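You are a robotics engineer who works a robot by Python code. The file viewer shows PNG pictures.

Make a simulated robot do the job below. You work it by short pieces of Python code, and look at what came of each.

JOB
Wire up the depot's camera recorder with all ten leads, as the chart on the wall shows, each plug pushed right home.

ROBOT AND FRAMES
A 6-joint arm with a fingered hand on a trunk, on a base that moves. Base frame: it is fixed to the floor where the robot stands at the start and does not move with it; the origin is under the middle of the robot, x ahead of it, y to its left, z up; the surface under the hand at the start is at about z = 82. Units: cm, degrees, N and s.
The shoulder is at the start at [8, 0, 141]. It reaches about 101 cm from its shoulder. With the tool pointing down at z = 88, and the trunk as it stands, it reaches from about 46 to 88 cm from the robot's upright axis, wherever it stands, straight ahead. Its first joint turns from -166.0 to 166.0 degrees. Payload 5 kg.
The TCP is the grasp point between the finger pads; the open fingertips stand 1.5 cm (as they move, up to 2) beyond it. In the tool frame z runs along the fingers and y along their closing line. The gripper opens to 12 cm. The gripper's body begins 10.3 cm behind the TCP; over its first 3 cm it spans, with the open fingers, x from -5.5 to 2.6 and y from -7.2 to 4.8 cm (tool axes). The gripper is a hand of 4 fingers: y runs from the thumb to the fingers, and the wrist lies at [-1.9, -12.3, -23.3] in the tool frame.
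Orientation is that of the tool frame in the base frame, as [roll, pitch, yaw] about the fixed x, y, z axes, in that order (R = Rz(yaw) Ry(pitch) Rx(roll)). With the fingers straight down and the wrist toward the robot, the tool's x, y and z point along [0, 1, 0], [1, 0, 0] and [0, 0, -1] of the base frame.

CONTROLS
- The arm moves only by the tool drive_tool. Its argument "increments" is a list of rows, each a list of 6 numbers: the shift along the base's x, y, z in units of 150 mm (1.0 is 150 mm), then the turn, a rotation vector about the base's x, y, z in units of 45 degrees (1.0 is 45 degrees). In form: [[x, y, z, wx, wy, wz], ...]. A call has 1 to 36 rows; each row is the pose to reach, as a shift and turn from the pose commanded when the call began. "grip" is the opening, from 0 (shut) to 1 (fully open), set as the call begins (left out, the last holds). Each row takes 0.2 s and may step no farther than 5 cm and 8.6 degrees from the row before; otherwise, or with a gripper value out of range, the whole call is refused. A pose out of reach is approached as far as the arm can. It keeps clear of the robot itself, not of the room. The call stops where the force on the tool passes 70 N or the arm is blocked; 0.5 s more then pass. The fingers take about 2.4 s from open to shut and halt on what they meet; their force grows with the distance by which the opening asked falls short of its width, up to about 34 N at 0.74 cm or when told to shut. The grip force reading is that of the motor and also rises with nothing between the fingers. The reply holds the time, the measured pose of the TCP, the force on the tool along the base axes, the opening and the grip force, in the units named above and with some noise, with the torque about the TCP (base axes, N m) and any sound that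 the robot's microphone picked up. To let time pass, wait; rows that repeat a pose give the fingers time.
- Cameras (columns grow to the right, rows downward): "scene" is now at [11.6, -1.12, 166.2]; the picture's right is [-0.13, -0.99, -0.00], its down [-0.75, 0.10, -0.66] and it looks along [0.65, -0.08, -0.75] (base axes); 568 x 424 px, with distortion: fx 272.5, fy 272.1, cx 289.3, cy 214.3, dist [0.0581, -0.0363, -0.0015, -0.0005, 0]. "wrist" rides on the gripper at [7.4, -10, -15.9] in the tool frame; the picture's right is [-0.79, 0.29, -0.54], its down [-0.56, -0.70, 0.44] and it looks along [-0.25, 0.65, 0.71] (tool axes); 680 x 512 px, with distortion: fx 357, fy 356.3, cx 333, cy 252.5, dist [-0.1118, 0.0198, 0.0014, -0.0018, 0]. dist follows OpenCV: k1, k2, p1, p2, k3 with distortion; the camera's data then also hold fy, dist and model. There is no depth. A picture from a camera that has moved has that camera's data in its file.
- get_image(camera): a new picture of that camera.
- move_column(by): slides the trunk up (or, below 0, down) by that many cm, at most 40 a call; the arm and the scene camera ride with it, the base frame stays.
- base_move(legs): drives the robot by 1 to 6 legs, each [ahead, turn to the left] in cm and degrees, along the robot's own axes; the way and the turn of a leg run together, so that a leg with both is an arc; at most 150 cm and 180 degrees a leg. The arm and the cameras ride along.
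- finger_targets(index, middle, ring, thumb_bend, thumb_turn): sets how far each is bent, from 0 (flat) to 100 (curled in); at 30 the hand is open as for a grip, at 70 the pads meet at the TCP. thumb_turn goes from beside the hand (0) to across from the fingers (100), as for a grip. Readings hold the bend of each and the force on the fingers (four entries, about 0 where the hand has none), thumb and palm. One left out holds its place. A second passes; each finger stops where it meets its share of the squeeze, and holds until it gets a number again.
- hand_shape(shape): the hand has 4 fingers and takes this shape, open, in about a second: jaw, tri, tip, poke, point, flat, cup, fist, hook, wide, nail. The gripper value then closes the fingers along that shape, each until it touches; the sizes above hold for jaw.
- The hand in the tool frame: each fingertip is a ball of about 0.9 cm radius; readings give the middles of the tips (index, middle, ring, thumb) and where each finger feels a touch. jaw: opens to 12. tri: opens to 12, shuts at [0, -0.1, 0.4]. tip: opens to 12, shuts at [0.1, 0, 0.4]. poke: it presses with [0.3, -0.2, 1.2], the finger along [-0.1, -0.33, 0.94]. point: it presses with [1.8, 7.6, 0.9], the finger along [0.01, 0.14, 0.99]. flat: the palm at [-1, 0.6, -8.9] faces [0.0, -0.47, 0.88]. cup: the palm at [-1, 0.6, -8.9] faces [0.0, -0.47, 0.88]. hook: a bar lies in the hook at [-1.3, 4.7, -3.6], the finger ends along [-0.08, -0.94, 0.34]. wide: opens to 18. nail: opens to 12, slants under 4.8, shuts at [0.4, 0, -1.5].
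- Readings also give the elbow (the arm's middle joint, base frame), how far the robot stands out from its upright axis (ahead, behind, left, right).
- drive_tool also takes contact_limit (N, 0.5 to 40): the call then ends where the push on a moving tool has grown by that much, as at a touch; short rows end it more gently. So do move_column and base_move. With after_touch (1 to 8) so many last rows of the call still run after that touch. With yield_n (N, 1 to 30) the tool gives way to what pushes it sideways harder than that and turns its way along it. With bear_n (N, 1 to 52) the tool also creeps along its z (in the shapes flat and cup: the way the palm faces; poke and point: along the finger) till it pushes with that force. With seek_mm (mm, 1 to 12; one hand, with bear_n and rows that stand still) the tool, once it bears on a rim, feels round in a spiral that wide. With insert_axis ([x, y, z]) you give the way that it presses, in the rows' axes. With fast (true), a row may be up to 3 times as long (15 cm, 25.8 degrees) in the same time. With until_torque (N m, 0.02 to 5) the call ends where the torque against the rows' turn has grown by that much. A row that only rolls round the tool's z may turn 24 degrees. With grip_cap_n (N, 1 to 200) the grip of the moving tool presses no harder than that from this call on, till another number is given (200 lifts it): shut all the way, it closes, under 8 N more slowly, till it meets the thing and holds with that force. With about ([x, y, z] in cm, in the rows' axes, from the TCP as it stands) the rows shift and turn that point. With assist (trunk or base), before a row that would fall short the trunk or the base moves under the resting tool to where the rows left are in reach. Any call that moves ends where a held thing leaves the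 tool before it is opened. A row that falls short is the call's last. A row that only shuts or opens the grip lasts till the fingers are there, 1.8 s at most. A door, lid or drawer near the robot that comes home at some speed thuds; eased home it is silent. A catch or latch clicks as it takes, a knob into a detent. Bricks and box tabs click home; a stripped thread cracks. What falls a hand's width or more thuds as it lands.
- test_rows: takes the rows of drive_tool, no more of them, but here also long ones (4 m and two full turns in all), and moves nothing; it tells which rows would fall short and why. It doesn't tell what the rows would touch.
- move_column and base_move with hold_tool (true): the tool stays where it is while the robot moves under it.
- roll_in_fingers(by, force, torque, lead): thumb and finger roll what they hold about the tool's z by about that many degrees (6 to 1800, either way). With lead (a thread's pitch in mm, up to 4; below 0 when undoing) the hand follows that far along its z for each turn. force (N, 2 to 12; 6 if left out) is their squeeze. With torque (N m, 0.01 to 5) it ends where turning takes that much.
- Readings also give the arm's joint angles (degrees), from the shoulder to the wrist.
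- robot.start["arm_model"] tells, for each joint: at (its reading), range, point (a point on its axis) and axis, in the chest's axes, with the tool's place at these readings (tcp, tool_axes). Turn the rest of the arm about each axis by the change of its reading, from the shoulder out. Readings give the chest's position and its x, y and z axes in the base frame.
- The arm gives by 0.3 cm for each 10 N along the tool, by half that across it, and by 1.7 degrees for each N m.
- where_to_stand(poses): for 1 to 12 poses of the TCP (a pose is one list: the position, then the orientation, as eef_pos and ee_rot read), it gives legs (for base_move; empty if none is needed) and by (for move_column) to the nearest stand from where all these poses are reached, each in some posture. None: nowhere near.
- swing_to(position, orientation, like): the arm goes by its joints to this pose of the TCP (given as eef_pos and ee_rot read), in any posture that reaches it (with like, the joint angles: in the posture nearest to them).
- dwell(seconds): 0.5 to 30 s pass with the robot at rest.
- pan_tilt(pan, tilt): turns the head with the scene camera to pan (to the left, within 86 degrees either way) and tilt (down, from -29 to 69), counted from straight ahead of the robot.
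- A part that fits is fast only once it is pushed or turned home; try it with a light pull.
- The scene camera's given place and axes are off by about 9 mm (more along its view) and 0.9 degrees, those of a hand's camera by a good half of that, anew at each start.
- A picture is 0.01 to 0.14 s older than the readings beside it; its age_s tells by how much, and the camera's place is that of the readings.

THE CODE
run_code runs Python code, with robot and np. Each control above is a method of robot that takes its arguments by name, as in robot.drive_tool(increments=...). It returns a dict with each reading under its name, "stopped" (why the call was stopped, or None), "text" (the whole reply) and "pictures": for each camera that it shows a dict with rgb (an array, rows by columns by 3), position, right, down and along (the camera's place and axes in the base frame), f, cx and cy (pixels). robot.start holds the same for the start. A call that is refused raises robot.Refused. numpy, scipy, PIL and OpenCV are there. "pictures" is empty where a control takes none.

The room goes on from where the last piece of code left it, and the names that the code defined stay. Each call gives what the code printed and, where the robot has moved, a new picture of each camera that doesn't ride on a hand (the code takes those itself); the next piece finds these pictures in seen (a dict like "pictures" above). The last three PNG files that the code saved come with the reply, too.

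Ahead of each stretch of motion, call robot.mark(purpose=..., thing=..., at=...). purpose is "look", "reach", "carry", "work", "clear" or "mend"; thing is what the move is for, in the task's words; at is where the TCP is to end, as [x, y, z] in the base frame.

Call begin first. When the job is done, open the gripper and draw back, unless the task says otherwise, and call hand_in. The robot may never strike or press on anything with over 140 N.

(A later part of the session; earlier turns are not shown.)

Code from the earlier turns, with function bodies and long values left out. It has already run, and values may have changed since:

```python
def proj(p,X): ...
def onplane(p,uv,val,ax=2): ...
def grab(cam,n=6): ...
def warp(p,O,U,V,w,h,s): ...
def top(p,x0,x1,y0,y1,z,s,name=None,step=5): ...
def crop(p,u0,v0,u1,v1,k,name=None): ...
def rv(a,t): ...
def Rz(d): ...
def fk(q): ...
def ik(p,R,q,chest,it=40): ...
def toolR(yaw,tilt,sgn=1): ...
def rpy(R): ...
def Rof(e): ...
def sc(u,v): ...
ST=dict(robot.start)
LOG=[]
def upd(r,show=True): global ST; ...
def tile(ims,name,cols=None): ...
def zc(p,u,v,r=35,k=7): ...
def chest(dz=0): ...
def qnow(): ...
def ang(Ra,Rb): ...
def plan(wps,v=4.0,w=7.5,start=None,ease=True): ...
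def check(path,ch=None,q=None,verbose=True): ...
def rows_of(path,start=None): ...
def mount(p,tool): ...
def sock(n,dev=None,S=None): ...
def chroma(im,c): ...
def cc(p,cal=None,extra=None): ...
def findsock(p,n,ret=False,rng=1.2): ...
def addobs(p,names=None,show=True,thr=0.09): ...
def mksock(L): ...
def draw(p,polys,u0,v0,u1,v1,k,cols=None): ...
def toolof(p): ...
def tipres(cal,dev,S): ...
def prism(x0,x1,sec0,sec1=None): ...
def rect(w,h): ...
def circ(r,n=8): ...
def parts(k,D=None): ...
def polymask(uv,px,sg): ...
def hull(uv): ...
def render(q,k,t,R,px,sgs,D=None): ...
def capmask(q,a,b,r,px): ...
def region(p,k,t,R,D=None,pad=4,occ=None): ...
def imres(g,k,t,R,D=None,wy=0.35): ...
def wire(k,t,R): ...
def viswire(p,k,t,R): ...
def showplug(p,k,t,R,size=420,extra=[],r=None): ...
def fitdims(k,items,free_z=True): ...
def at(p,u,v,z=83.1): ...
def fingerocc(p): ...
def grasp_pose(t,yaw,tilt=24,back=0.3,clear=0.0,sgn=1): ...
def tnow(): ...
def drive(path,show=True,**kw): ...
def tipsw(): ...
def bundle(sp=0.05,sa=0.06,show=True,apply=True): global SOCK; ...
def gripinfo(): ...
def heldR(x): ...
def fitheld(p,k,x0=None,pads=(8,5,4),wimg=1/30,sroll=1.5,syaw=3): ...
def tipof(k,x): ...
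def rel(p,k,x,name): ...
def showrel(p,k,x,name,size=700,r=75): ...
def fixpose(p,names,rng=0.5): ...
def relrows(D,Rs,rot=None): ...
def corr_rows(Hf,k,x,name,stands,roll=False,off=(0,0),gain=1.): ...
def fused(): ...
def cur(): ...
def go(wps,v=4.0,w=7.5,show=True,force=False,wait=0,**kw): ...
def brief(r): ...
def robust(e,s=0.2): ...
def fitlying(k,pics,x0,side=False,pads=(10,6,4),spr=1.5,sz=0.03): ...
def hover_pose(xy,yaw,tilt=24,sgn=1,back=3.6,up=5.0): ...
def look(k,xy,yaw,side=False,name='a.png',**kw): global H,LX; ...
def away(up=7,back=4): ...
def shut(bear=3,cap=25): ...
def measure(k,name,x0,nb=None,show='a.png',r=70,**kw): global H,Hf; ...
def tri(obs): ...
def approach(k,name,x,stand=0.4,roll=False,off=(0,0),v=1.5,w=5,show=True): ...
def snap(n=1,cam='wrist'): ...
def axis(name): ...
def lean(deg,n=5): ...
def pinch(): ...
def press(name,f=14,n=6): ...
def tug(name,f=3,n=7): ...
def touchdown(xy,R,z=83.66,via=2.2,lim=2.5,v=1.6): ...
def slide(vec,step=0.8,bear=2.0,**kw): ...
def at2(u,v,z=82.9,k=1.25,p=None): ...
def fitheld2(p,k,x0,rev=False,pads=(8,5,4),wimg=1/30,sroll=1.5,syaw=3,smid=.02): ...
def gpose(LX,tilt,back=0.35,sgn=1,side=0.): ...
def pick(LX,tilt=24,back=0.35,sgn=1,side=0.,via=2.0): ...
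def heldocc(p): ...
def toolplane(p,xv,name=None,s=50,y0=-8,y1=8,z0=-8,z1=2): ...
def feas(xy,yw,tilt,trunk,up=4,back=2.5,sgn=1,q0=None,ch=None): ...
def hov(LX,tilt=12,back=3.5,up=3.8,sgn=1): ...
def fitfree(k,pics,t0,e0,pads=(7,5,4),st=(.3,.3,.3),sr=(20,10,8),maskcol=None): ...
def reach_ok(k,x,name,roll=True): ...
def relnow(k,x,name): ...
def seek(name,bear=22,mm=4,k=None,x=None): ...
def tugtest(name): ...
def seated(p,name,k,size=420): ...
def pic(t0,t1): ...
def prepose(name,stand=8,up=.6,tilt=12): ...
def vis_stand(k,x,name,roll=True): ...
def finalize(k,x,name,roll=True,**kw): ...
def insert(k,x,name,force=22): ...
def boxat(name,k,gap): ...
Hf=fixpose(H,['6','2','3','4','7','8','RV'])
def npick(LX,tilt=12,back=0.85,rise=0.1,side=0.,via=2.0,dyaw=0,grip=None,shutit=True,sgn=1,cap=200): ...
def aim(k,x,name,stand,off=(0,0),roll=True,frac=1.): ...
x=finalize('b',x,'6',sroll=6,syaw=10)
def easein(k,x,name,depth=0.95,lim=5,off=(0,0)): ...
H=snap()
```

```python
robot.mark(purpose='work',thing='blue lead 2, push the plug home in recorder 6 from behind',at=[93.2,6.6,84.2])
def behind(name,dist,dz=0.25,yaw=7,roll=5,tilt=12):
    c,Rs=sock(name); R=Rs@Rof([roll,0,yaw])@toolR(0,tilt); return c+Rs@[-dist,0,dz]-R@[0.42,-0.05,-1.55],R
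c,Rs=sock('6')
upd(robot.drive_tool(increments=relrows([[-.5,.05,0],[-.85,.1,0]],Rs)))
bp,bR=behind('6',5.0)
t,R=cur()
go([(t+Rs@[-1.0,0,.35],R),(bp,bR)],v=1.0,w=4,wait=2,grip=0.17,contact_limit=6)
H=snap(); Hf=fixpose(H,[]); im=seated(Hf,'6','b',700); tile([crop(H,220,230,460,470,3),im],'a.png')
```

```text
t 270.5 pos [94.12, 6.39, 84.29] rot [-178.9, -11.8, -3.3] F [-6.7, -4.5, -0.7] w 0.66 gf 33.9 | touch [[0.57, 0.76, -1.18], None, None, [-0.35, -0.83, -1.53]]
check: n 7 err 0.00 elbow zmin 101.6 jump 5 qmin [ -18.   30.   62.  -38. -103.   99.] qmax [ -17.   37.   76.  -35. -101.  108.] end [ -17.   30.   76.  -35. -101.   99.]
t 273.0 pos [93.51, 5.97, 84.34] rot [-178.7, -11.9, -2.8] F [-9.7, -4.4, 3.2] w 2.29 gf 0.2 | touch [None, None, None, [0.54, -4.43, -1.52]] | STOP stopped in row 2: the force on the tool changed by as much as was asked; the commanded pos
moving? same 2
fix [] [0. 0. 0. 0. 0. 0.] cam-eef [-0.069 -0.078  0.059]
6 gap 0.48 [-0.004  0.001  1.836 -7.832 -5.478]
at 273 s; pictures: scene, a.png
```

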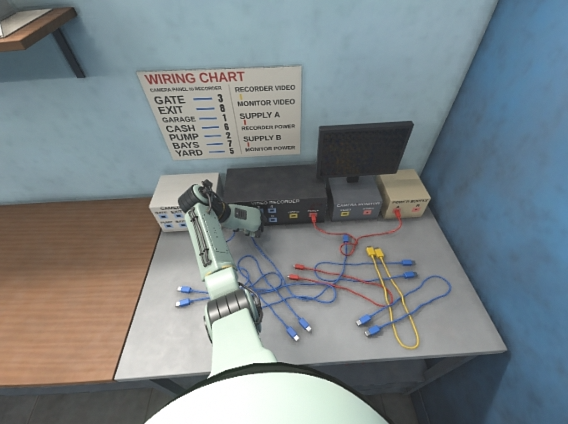

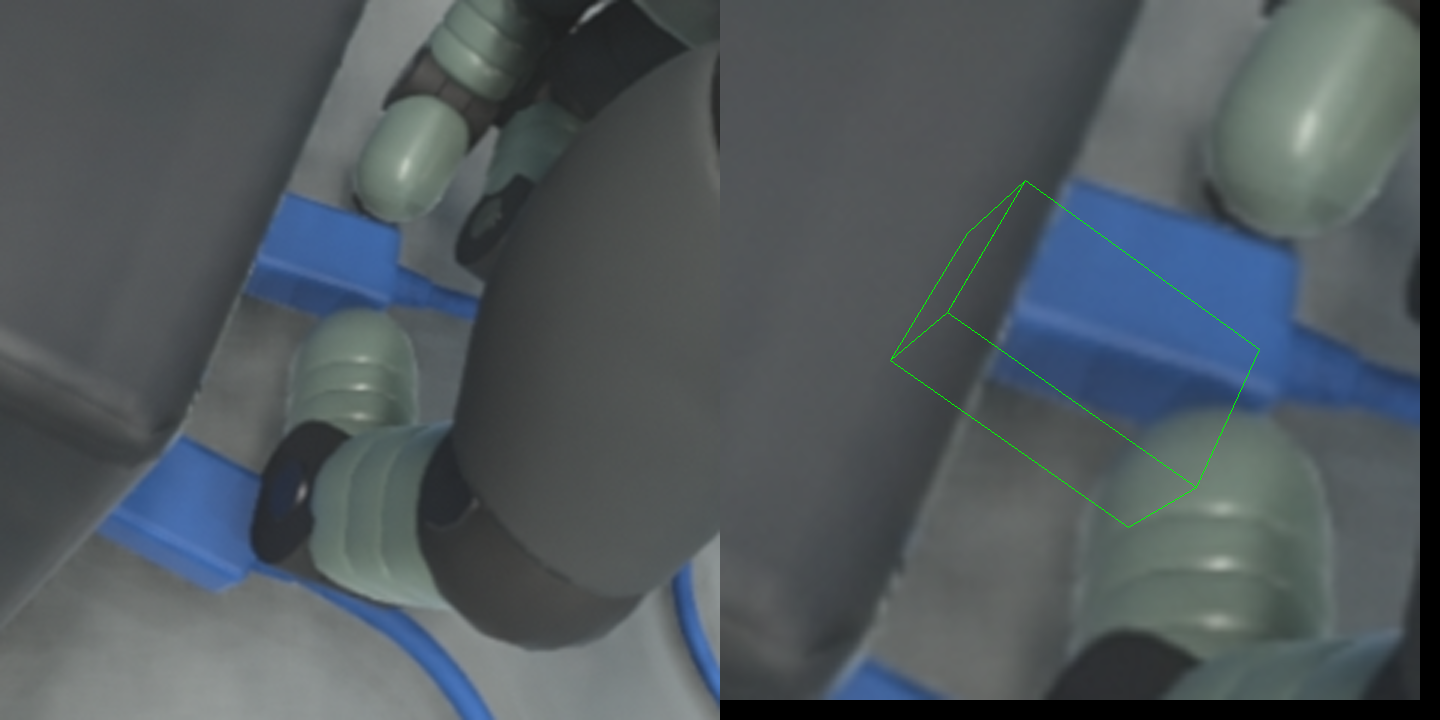

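```python
upd(robot.drive_tool(increments=relrows([[-.5,0,.1],[-1.1,.1,.3]],Rs)))
bp,bR=behind('6',5.3,yaw=10,roll=7)
go([(bp,bR)],v=1.0,w=4)
H=snap(); Hf=fixpose(H,['2','7','3']); 
xx,(t,R),c_=fitfree('b',[Hf],c+Rs@[-2.1,-.2,-.05],[0,-2,3],st=(.6,.15,.05),sr=(3,4,6)); print(Rs.T@(t-c),rpy(Rs.T@R),c_)
tile([crop(H,200,210,460,470,3),showplug(Hf,'b',t,R,780)],'a.png')
```

```text
t 273.9 pos [92.76, 6.51, 84.72] rot [-178.9, -11.8, -3.3] F [-0.5, 0.2, 0.0] w 2.19 gf 0.0
check: n 4 err 0.00 elbow zmin 101.0 jump 4 qmin [ -18.   29.   69.  -38. -103.   96.] qmax [ -16.   34.   79.  -32. -101.  105.] end [ -16.   29.   79.  -32. -101.   96.]
t 275.1 pos [91.06, 6.78, 84.16] rot [-172.8, -11.9, 5.2] F [-0.2, -0.3, -0.5] w 2.16 gf 0.1
moving? same 2
fix ['7'] [-0.05   0.064 -0.056  0.005  0.006  0.002] cam-eef [-0.019  0.009  0.094]
[-2.062 -0.393 -0.045] [-2.228  0.984  9.26 ] 2.481806666134656
at 275 s; pictures: scene, a.png
```

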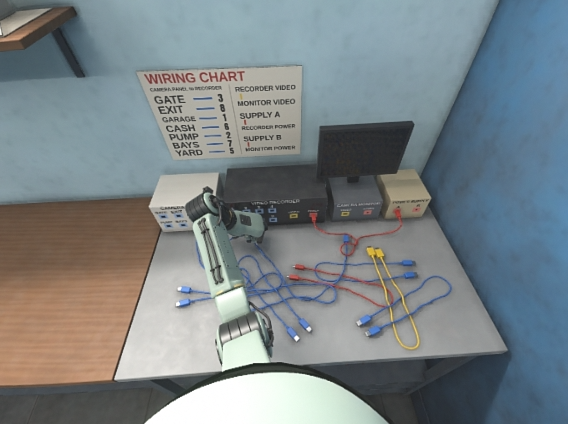

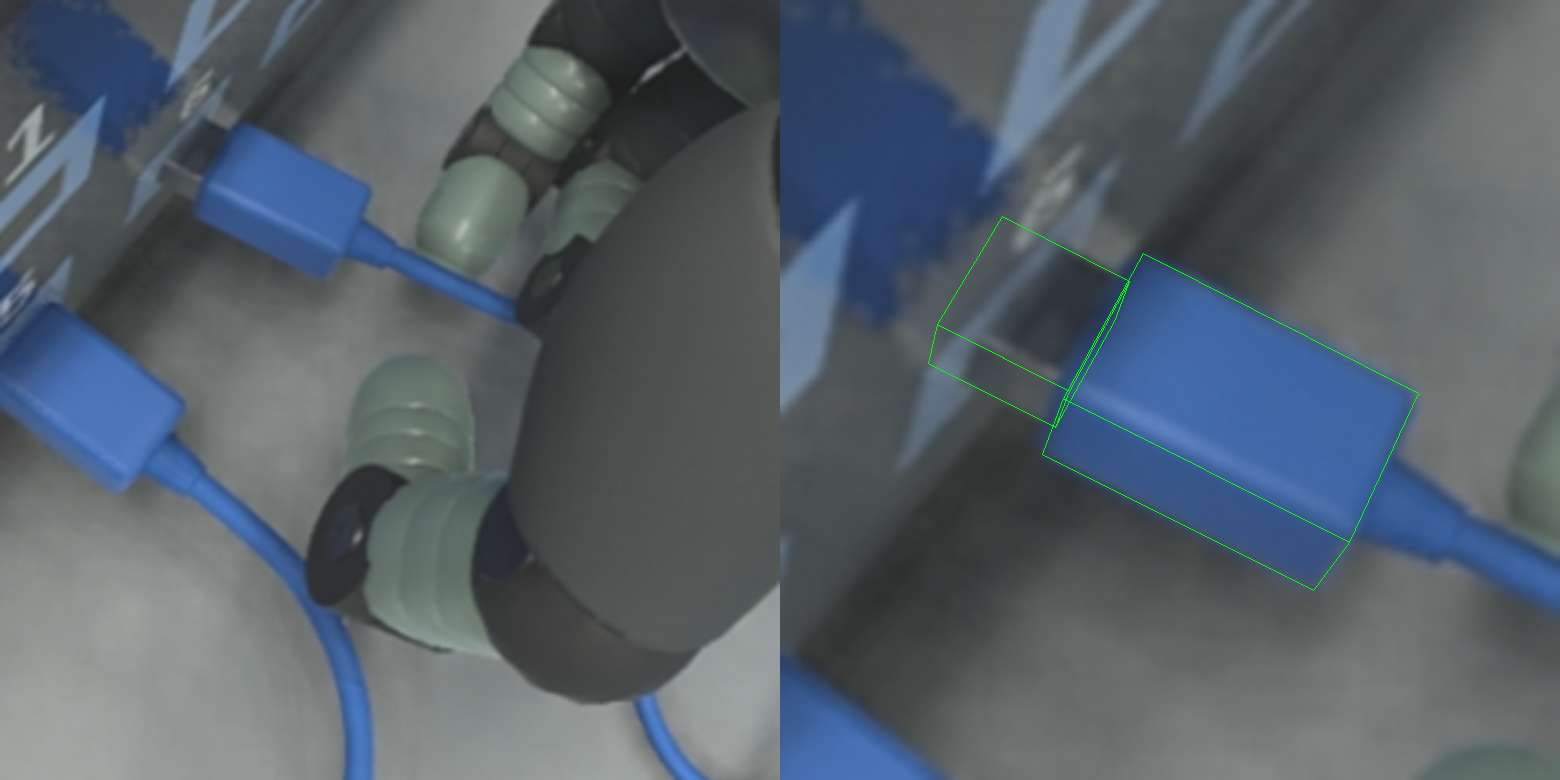

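```python
def bh(name,dist,y,**kw):
    p,R=behind(name,dist,**kw); return p+sock(name)[1][:,1]*y,R
go([bh('6',5.1,-.75,dz=.3,yaw=7,roll=7)],v=.6,w=3,grip=0.06,wait=0,show=False)
go([bh('6',4.6,-.55,dz=.3,yaw=6,roll=7),bh('6',4.3,-.2,dz=.3,yaw=4,roll=7)],v=.3,w=2,wait=1,contact_limit=5)
H=snap(); im1=crop(H,220,230,440,450,3); print(ST['fingertips'])
r=press('6',20,10); print(Rs.T@(pinchpt:=cur()[0]+cur()[1]@[.42,-.05,-1.55]-c),ST['fingertips'][0],ST['fingertips'][3],ST['ft_torque'])
H=snap(); tile([im1,crop(H,220,230,440,450,3)],'a.png')
```

```text
check: n 6 err 0.01 elbow zmin 101.4 jump 1 qmin [ -16.   30.   74.  -33. -102.   98.] qmax [ -16.   32.   78.  -32. -101.  102.] end [ -16.   32.   74.  -33. -102.  102.]
t 277.5 pos [92.06, 6.67, 84.15] rot [-172.9, -11.9, -0.8] F [0.1, -0.1, -0.4] w 0.84 gf 0.0 | touch [[0.58, 0.49, -1.42], None, None, None]
[[0.57, 1.44, -1.47], [-1.21, -0.48, -5.48], [-3.27, -0.76, -6.46], [0.31, -1.43, -1.69]]
t 280.0 pos [93.92, 6.58, 84.18] rot [-173.0, -12.1, -1.1] F [-13.7, -0.4, 0.2] w 0.98 gf 12.8 | mean force [-8.46, -0.74, 0.02] | touch [[0.57, 0.79, -1.41], None, None, [0.15, -0.87, -1.76]]
[-2.504 -0.218  0.22 ] [0.57, 1.44, -1.47] [0.08, -1.5, -1.7] [-0.06, -0.22, -0.09]
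at 280 s; pictures: scene, a.png
```

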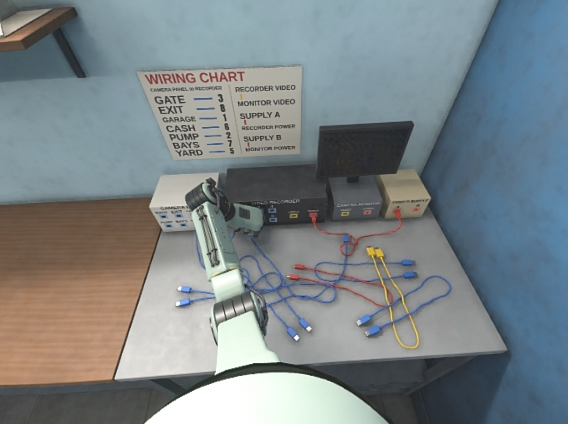

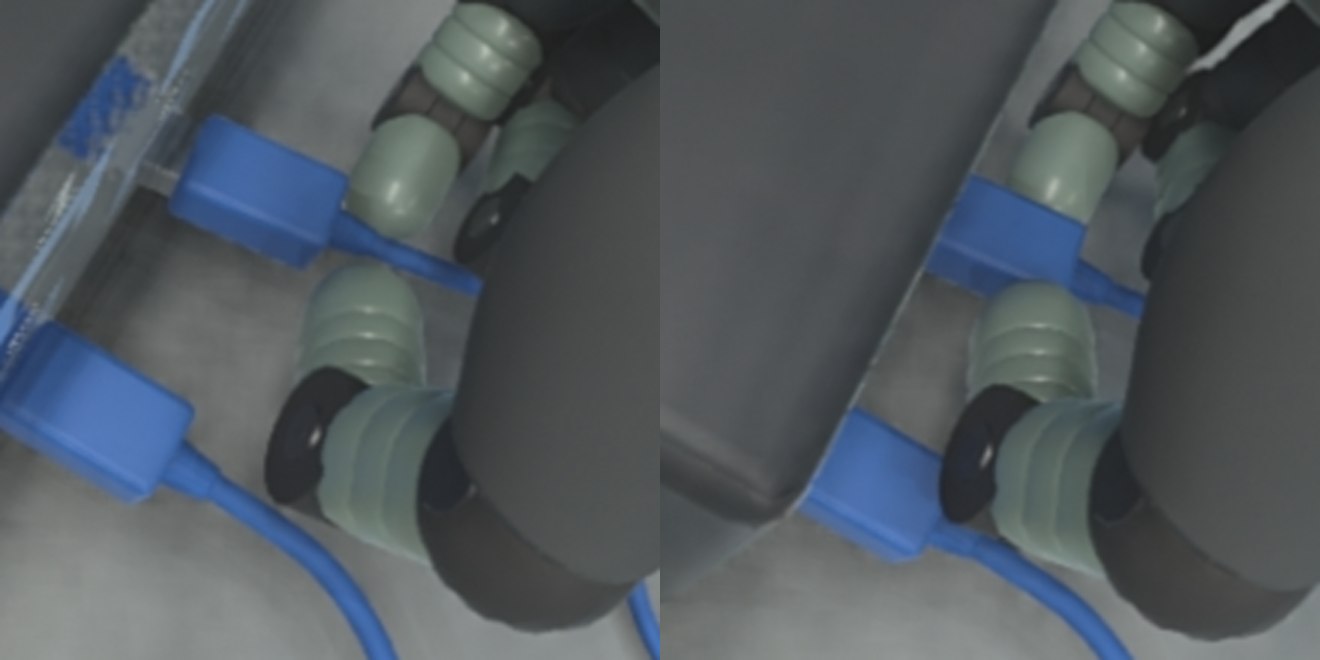

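```python
upd(robot.drive_tool(increments=relrows([[-.25,0,0]]*3,Rs),grip=0,grip_cap_n=200))
r=press('6',25,10); print(Rs.T@(cur()[0]+cur()[1]@[.42,-.05,-1.55]-c),ST['fingertips'][0],ST['fingertips'][3],ST['ft_torque'])
H=snap(); crop(H,220,230,440,450,4,'a.png')
```

```text
t 280.7 pos [93.93, 6.59, 84.15] rot [-173.1, -12.0, -1.1] F [-9.6, -0.3, 0.0] w 0.93 gf 33.2 | mean force [-10.96, -0.17, 0.06] | touch [[0.54, 0.75, -1.4], None, None, [0.03, -0.77, -1.81]]
t 282.9 pos [94.24, 6.57, 84.02] rot [-173.1, -12.0, -1.2] F [-24.5, 2.2, 0.3] w 0.94 gf 34.2 | mean force [-21.72, 1.0, 0.36] | touch [[0.49, 0.84, -1.38], None, None, [-0.12, -0.82, -1.92]]
[-2.18  -0.285  0.169] [0.57, 1.44, -1.47] [-0.06, -1.41, -1.65] [-0.1, -0.41, -0.22]
at 283 s; pictures: scene, a.png
```

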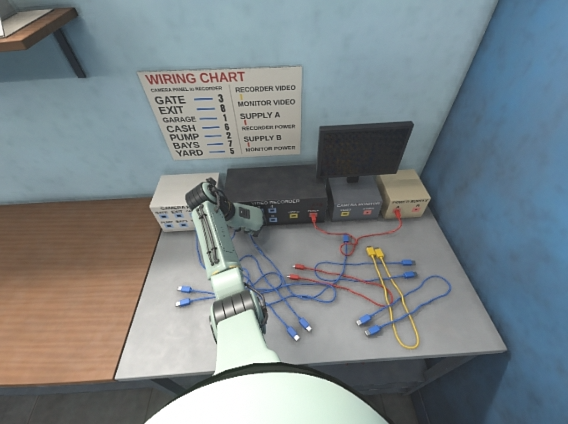

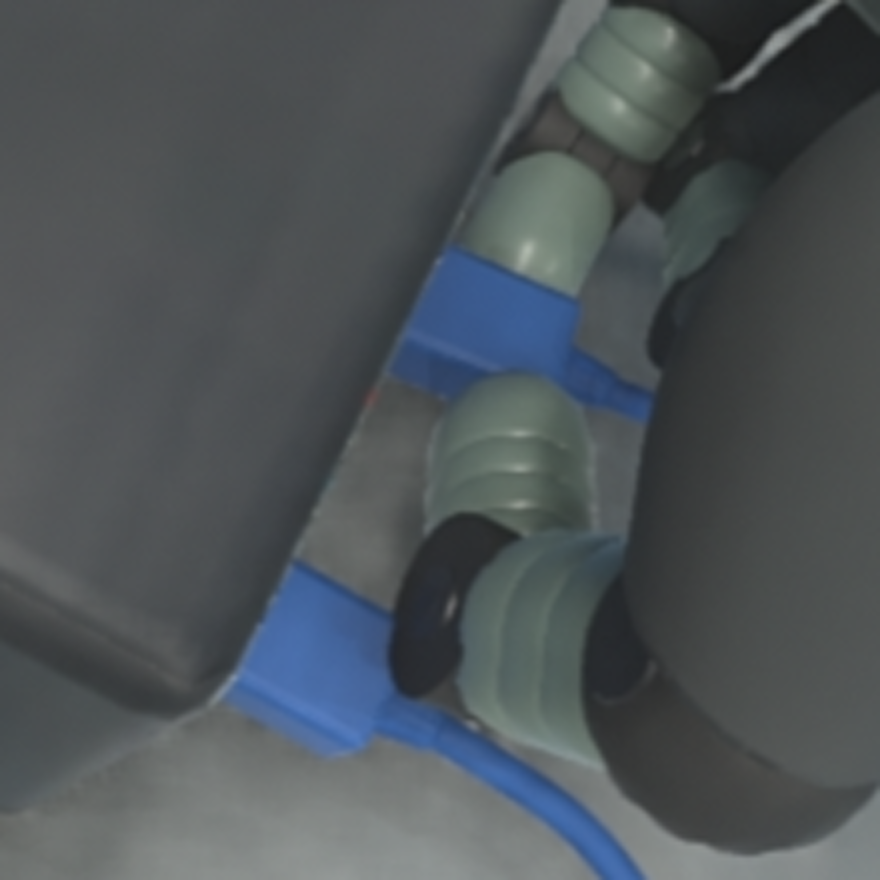

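```python
import inspect
p=snap(2)
from PIL import Image
Image.fromarray(np.clip(p['rgb'],0,255).astype(np.uint8)).resize((1360,1024),Image.BICUBIC).save('a.png')
```

```text
at 283 s; pictures: a.png
```

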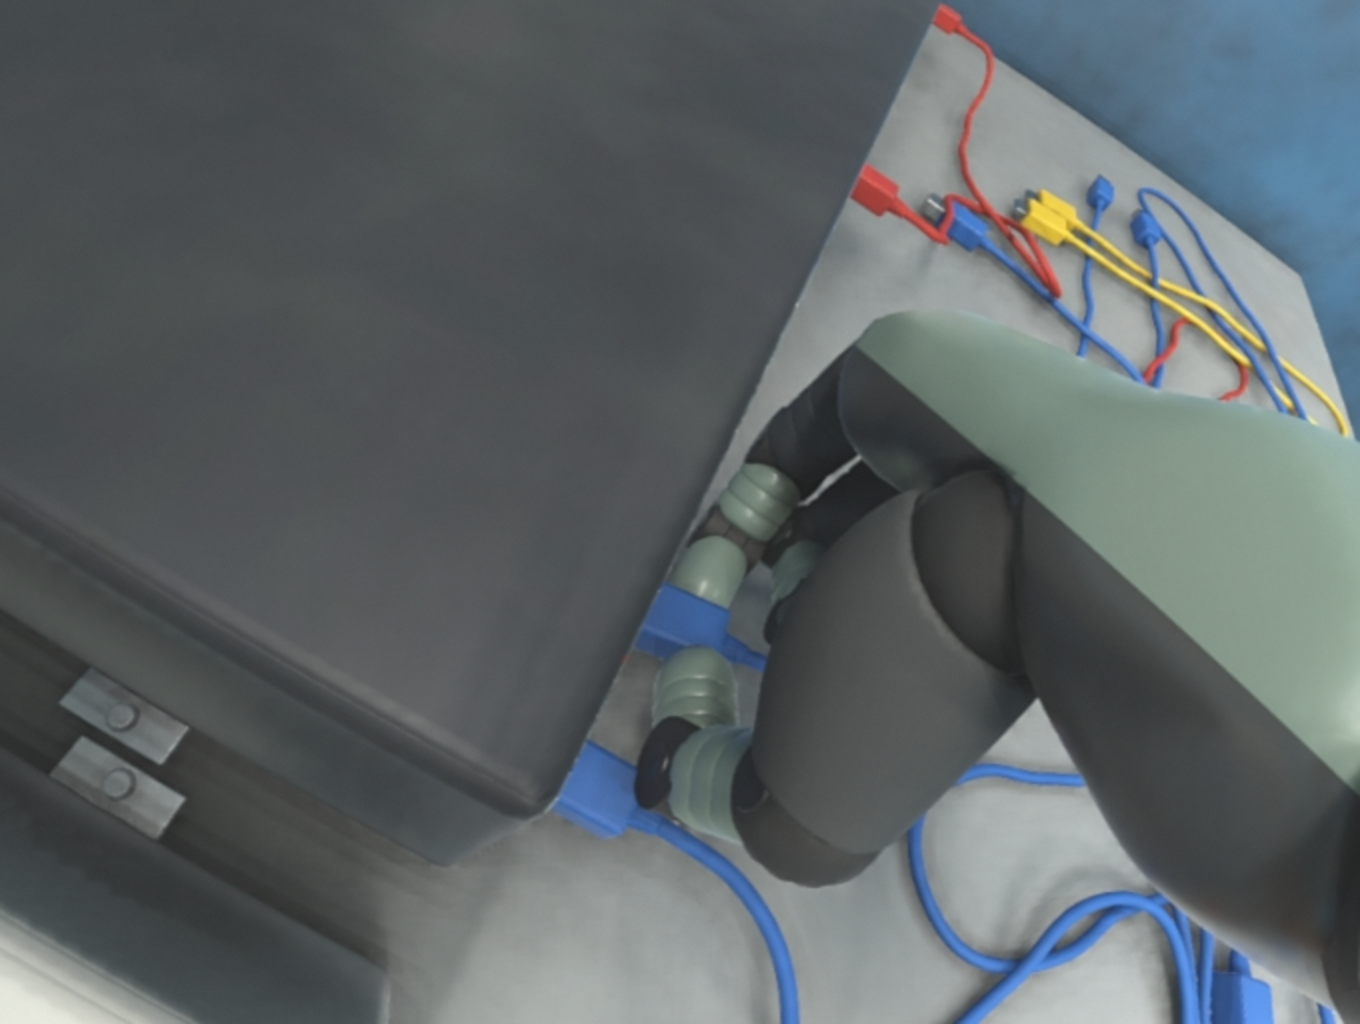

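```python
S=snap(4,'scene')
crop(S,0,0,568,424,2.2,'a.png')
q=cc(S); print(proj(q,sock('6')[0]),proj(q,sock('5')[0]))
crop(p,240,250,420,430,6,'b.png')
```

```text
[248.096 220.678] [235.692 221.398]
at 283 s; pictures: a.png, b.png
```

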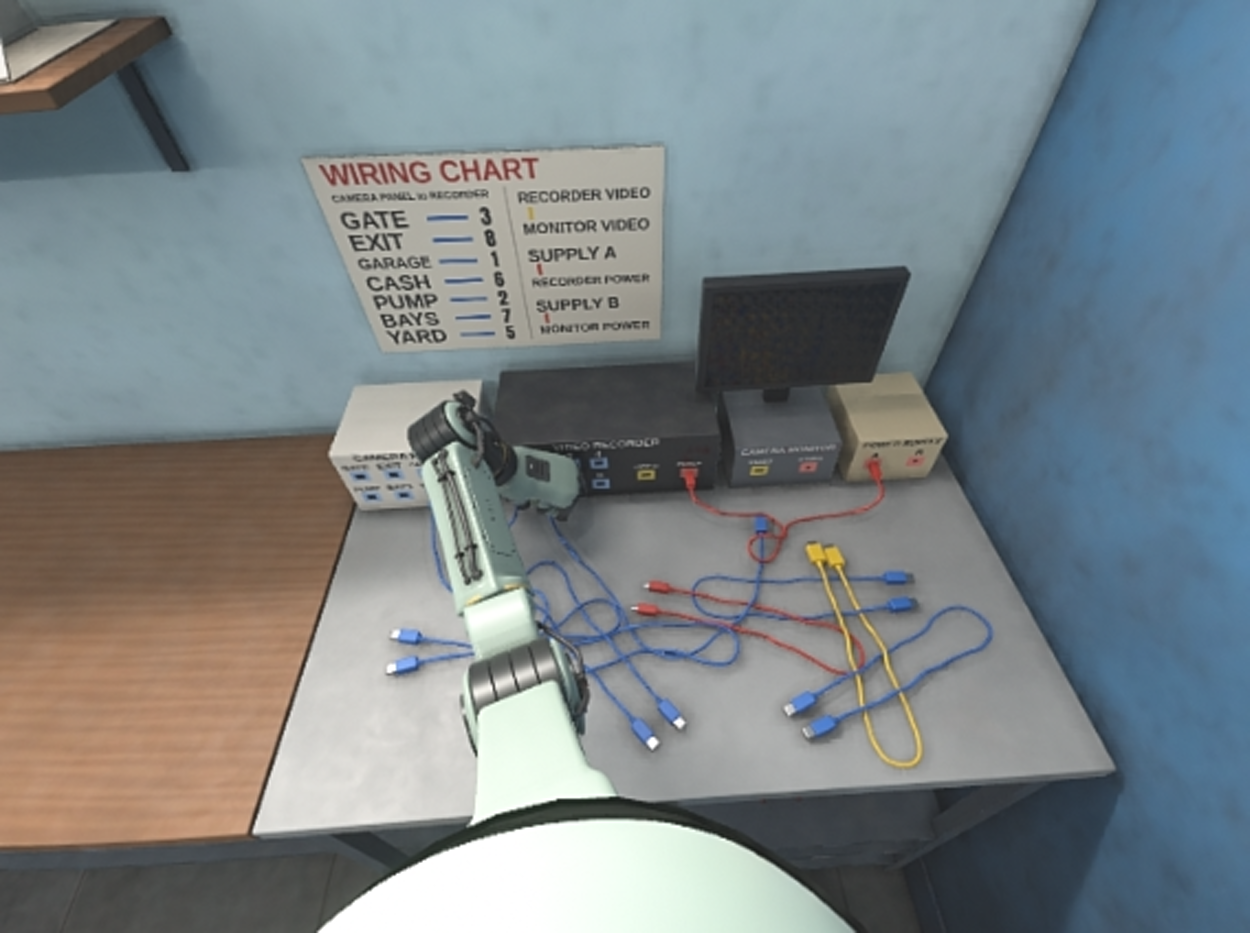

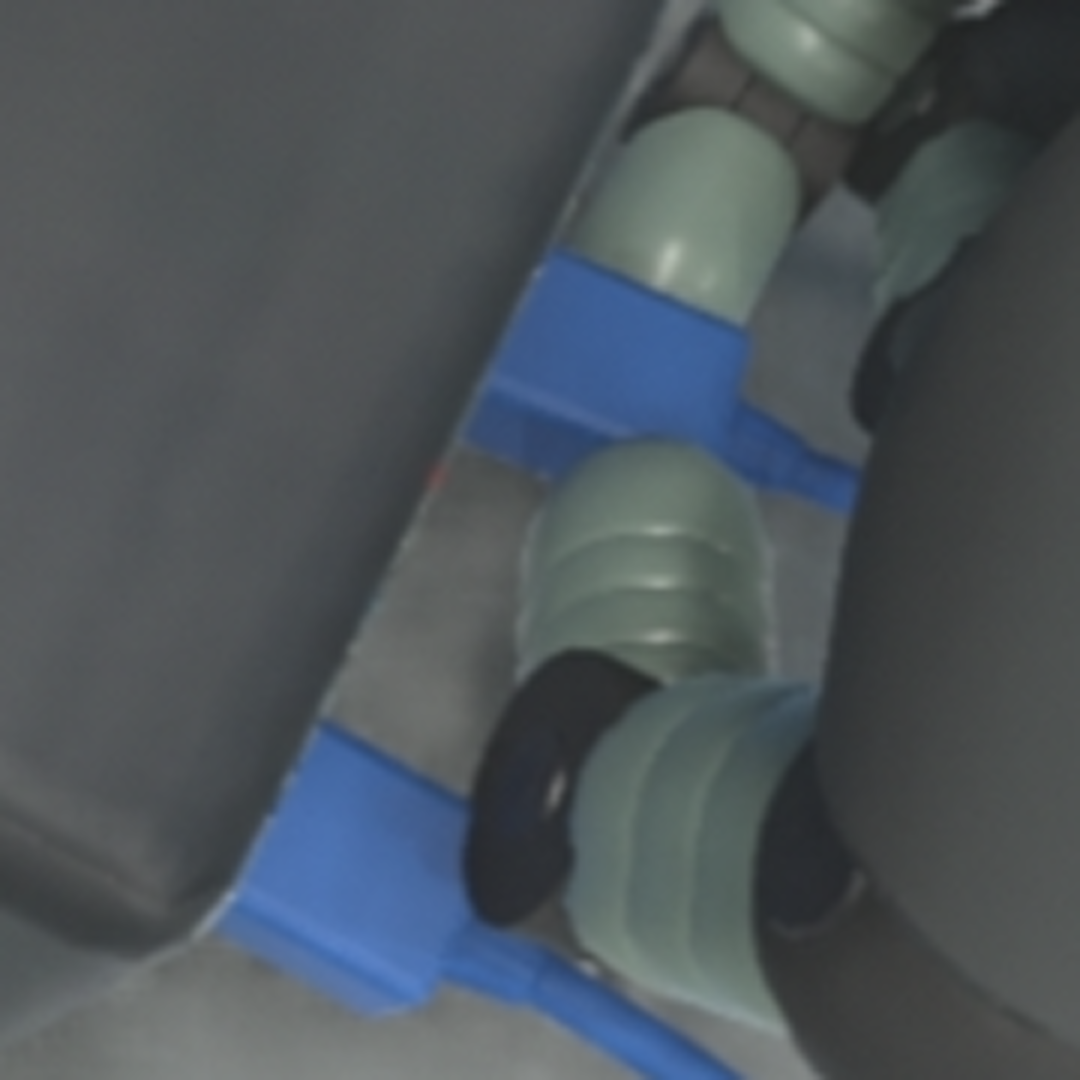

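```python
H=snap(); Hf=fixpose(H,[])
for n in ('5','6'):
    c,Rs=sock(n)
    x,(t,R),cst=fitfree('b',[Hf],c+Rs@[-1.315-.3,0,0],[0,0,-3.3],st=(.4,.1,.1),sr=(5,5,8))
    print(n,'front',Rs.T@(t+R[:,0]*1.315-c),'rear',Rs.T@(t-R[:,0]*1.315-c),rpy(Rs.T@R),cst)
    globals()['im'+n]=showplug(Hf,'b',t,R,560)
tile([im5,im6],'a.png')
for r in LOG[-8:]:
    print(r.get('time_s'),r.get('eef_pos'),r.get('ee_rot'),r.get('wrist_force'),r.get('ft_torque'),r.get('fingertips',[0]*4)[0],r.get('fingertips',[0]*4)[3],r.get('heard'))
```

```text
moving? same 1
fix [] [0. 0. 0. 0. 0. 0.] cam-eef [-0.046 -0.097  0.097]
5 front [-0.462  0.198  0.801] rear [-2.459 -0.021 -0.896] [ -7.864 -40.178   6.256] 2.833302115476409
6 front [-0.671  0.079  0.408] rear [-3.12  -0.534 -0.328] [ -4.682 -16.258  14.064] 2.5646548838079237
273.0 [93.51, 5.97, 84.34] [-178.7, -11.9, -2.8] [-9.7, -4.4, 3.2] [0.24, -0.2, 0.47] [0.36, 2.06, -1.43] [0.18, -2.26, -1.65] None
273.9 [92.76, 6.51, 84.72] [-178.9, -11.8, -3.3] [-0.5, 0.2, 0.0] [-0.02, -0.03, -0.01] [0.36, 2.06, -1.43] [0.73, -2.42, -1.47] None
275.1 [91.06, 6.78, 84.16] [-172.8, -11.9, 5.2] [-0.2, -0.3, -0.5] [0.0, -0.02, 0.01] [0.36, 2.06, -1.43] [0.28, -2.01, -1.71] None
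275.8 [91.35, 6.21, 84.13] [-172.8, -11.8, 2.4] [0.4, -0.3, -0.9] [-0.01, 0.01, -0.01] [0.47, 1.4, -1.36] [0.29, -1.76, -1.6] None
277.5 [92.06, 6.67, 84.15] [-172.9, -11.9, -0.8] [0.1, -0.1, -0.4] [-0.02, -0.01, 0.0] [0.57, 1.44, -1.47] [0.31, -1.43, -1.69] None
280.0 [93.92, 6.58, 84.18] [-173.0, -12.1, -1.1] [-13.7, -0.4, 0.2] [-0.06, -0.22, -0.09] [0.57, 1.44, -1.47] [0.08, -1.5, -1.7] None
280.7 [93.93, 6.59, 84.15] [-173.1, -12.0, -1.1] [-9.6, -0.3, 0.0] [-0.09, -0.15, -0.11] [0.57, 1.44, -1.47] [0.08, -1.5, -1.7] None
282.9 [94.24, 6.57, 84.02] [-173.1, -12.0, -1.2] [-24.5, 2.2, 0.3] [-0.1, -0.41, -0.22] [0.57, 1.44, -1.47] [-0.06, -1.41, -1.65] None
at 283 s; pictures: a.png
```

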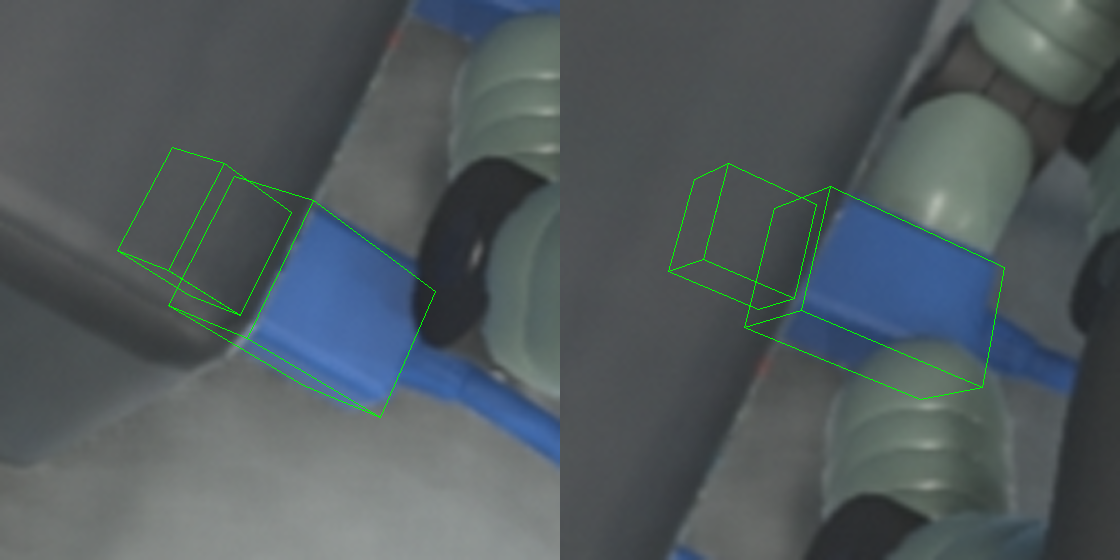

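```python
def pl(u,v,z,n): 
    P=onplane(cc(Hf),[240+u/6-.5+1/12,250+v/6-.5+1/12],z)[0]; c,Rs=sock(n); return (Rs.T@(P-c)).round(2)
print('6',[pl(u,v,86.12,'6') for u,v in [(555,250),(748,322),(490,380),(625,432),(715,450)]])
print('5',[pl(u,v,86.12,'5') for u,v in [(325,720),(470,800),(240,893),(435,990),(470,915)]])
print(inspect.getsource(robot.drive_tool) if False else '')
```

```text
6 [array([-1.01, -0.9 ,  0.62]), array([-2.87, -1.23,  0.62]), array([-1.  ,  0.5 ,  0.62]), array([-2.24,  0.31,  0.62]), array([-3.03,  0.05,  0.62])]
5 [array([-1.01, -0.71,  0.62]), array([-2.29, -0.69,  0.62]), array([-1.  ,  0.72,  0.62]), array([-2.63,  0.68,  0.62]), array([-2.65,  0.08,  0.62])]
at 283 s; pictures: none, as the robot has not moved
```

```python
c,Rs=sock('6')
robot.mark(purpose='work',thing='blue lead plug into recorder socket 6',at=[94.6,7.0,84.0])
rows=relrows([[0,y,0] for y in (.12,.24,.36,.48,.56,.56,.56,.56)],Rs)
r=upd(robot.drive_tool(increments=rows,bear_n=24,insert_axis=axis('6')))
print(r.get('heard'),ST['fingertips'][0],ST['fingertips'][3],ST['ft_torque'])
H=snap(); Hf=fixpose(H,[]); crop(H,240,250,420,430,6,'b.png')
```

```text
t 284.8 pos [94.26, 6.7, 84.12] rot [-173.0, -12.1, -1.5] F [-23.4, -8.4, 0.5] w 0.94 gf 34.1 | mean force [-23.0, -7.13, 0.37] | touch [[0.52, 0.95, -1.41], None, None, [-0.1, -0.89, -1.81]]
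None [0.57, 1.44, -1.47] [-0.06, -1.41, -1.65] [0.07, -0.36, -0.18]
fix [] [0. 0. 0. 0. 0. 0.] cam-eef [-0.073 -0.074 -0.014]
at 285 s; pictures: scene, b.png
```

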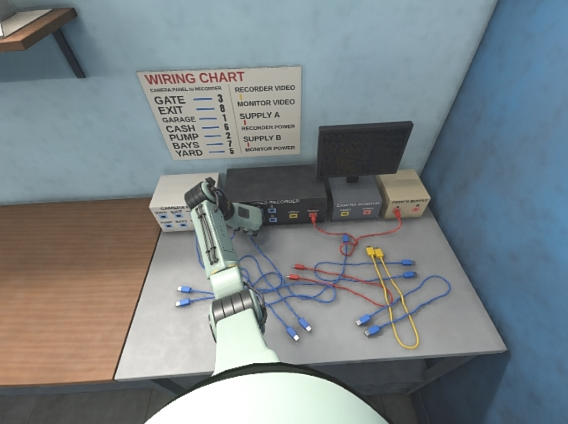

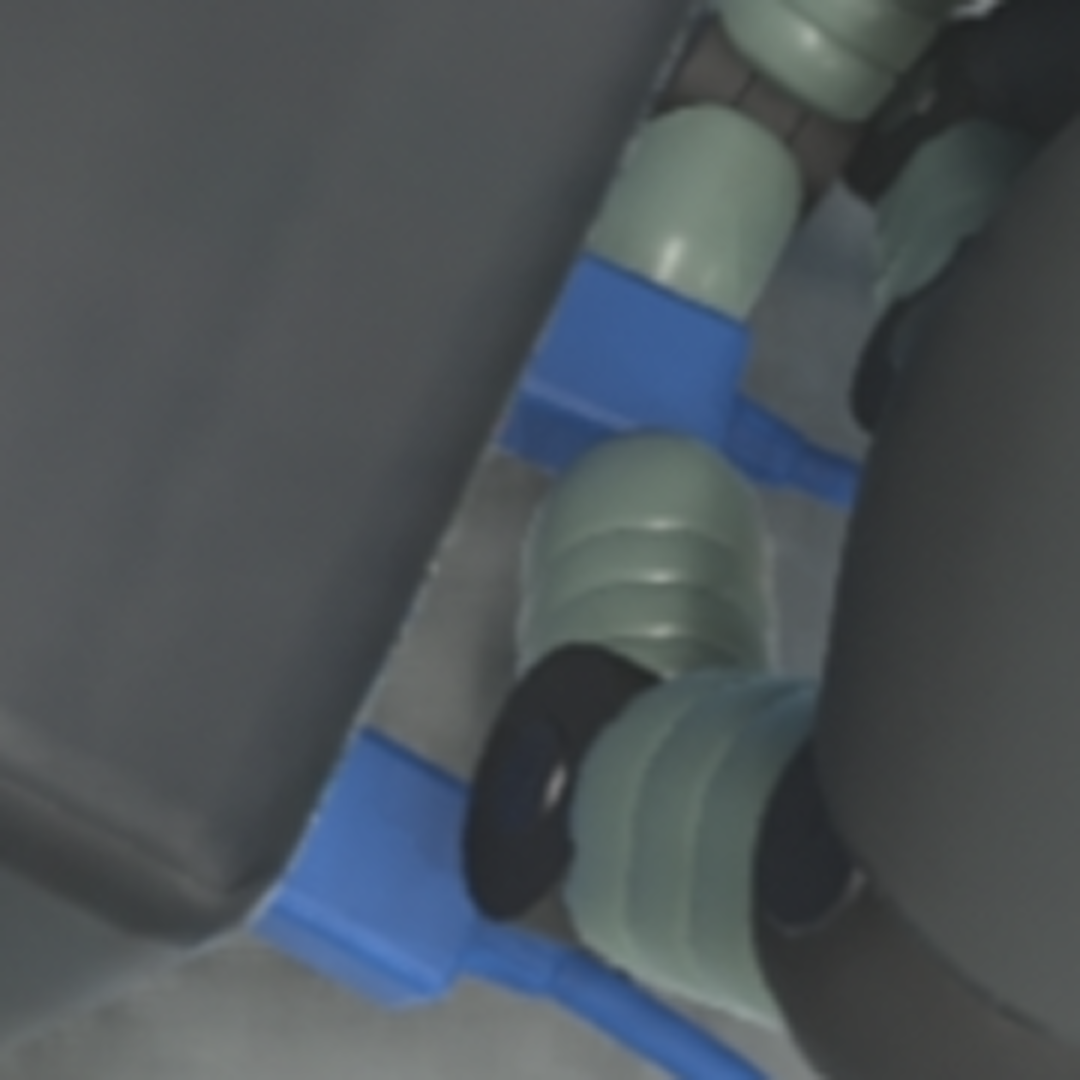

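```python
robot.mark(purpose='work',thing='blue lead plug into recorder socket 6',at=[94.7,6.7,84.1])
r=press('6',32,7)
print(r.get('heard'),ST['fingertips'][0],ST['fingertips'][3],ST['ft_torque'])
H=snap(); Hf=fixpose(H,[]); crop(H,240,250,420,430,6,'b.png')
```

```text
t 286.4 pos [94.45, 6.85, 84.12] rot [-173.0, -12.2, -1.4] F [-31.8, -6.0, 2.7] w 0.91 gf 33.9 | mean force [-28.91, -6.54, 0.55] | touch [[0.51, 0.93, -1.35], None, None, [-0.29, -1.06, -1.78]]
None [0.57, 1.44, -1.47] [-0.36, -1.31, -1.84] [0.1, -0.47, -0.22]
fix [] [0. 0. 0. 0. 0. 0.] cam-eef [ 0.095 -0.173  0.134]
at 286 s; pictures: scene, b.png
```

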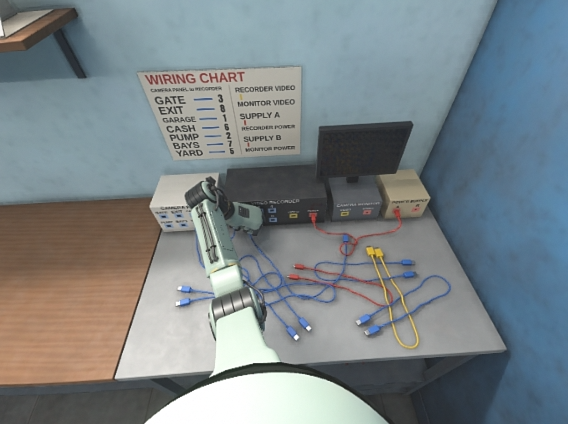

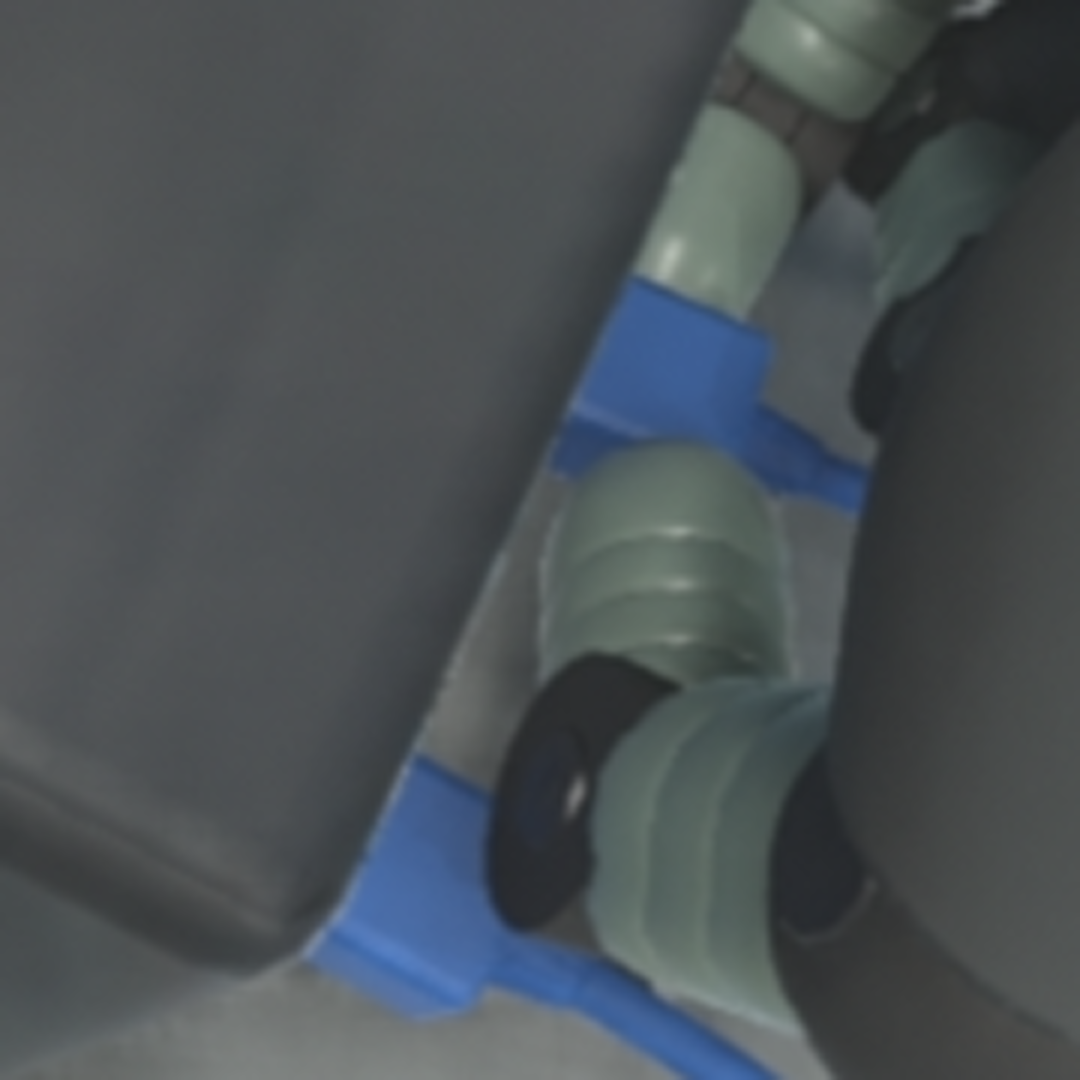

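```python
robot.mark(purpose='mend',thing='blue lead plug in recorder socket 6',at=[94.1,6.7,84.1])
r=upd(robot.drive_tool(increments=relrows([[0,-.1,0],[0,-.2,0]]+[[0,-.25,0]]*5,Rs),bear_n=3,insert_axis=axis('6')))
print(r.get('heard'),ST['fingertips'][0],ST['fingertips'][3],ST['ft_torque'])
H=snap(); Hf=fixpose(H,[]); crop(H,240,250,420,430,6,'b.png')
```

```text
t 288.0 pos [94.28, 6.68, 84.23] rot [-173.0, -12.2, -1.0] F [-3.6, -3.2, 0.2] w 0.9 gf 34.3 | mean force [-5.07, -3.82, 0.37] | touch [[0.51, 0.88, -1.43], None, None, [-0.11, -0.88, -1.76]]
None [0.57, 1.44, -1.47] [-0.14, -1.34, -1.61] [0.01, -0.04, -0.06]
fix [] [0. 0. 0. 0. 0. 0.] cam-eef [ 0.071 -0.015 -0.131]
at 288 s; pictures: scene, b.png
```

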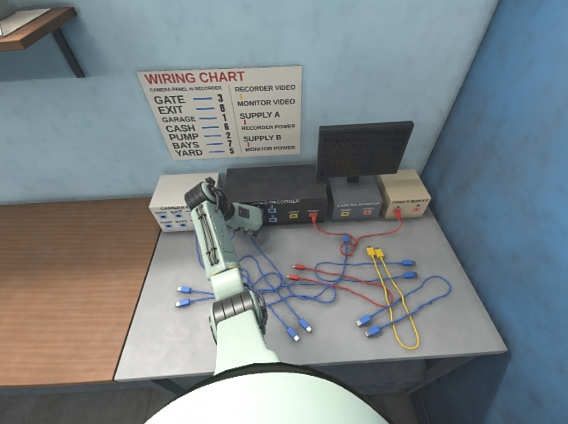

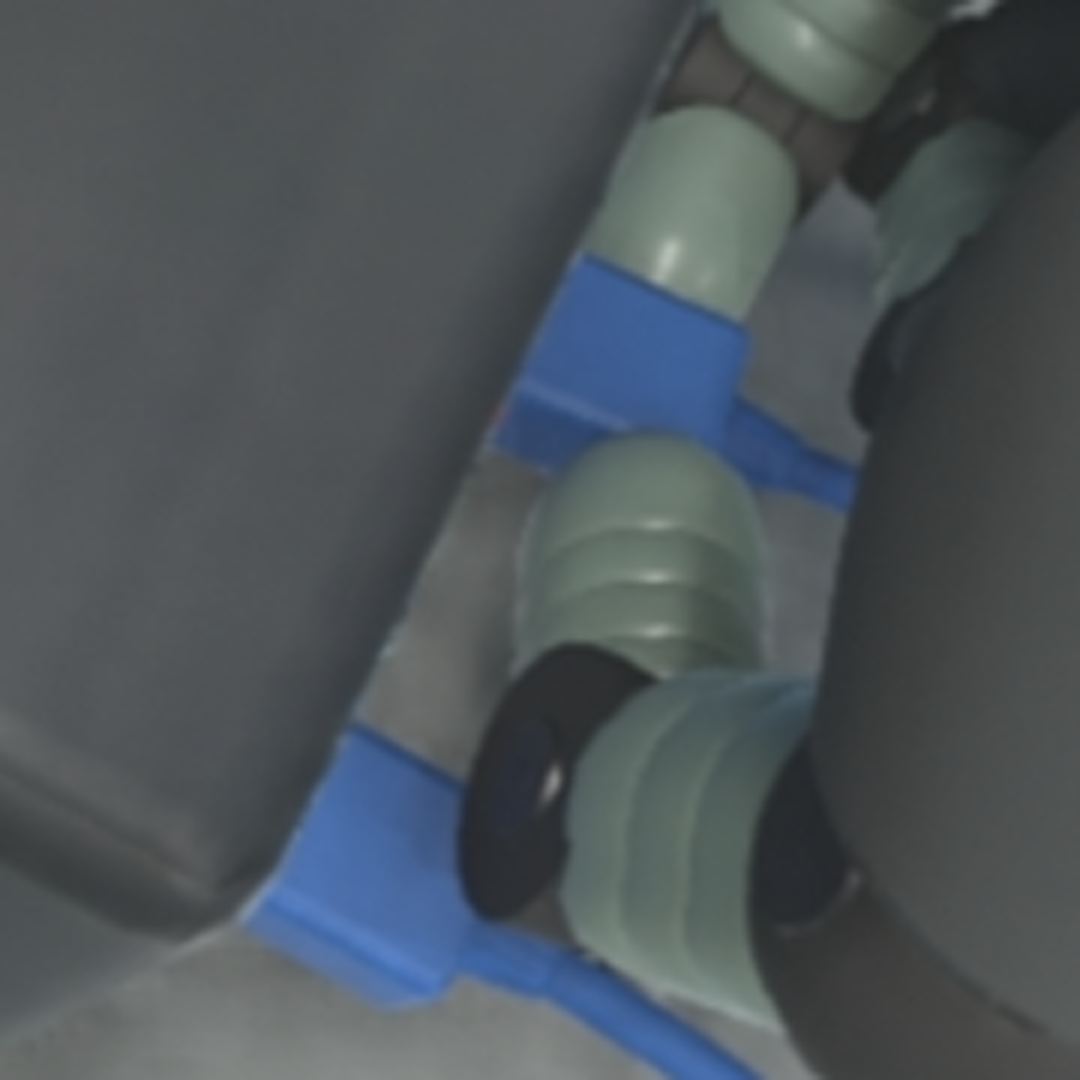

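```python
robot.mark(purpose='mend',thing='blue lead plug in recorder socket 6',at=[94.1,6.6,84.3])
r=upd(robot.drive_tool(increments=relrows([[-.1,-.1,.03]]*3,Rs),grip=0.19))
print(r.get('heard'),ST['fingertips'][0],ST['fingertips'][3],ST['ft_torque'],ST['finger_forces'] if 'finger_forces' in ST else ST.keys())
H=snap(); Hf=fixpose(H,[]); crop(H,240,250,420,430,6,'b.png')
```

```text
t 289.1 pos [94.16, 6.78, 84.31] rot [-172.7, -12.1, -0.8] F [-3.7, -2.6, 3.3] w 2.48 gf 0.0 | mean force [-0.79, -2.0, 0.93] | touch [None, None, None, [-0.11, -3.7, -1.32]]
None [0.39, 2.15, -1.49] [-0.02, -1.97, -1.78] [0.12, -0.05, 0.13] dict_keys(['stopped', 'text', 'time_s', 'eef_pos', 'ee_rot', 'wrist_force', 'mean force', 'ft_torque', 'width', 'grip_force', 'shape', 'bend', 'finger forces', 'fingertips', 'touch', 'joint angles', 'elbow', "joints allow a turn about the tool's z of", 'trunk travel left (down, up)', 'robot x, y, heading', 'stands out', 'chest position', 'chest axes', 'head pan, tilt', 'pictures'])
fix [] [0. 0. 0. 0. 0. 0.] cam-eef [0.17  0.001 0.028]
at 289 s; pictures: scene, b.png
```

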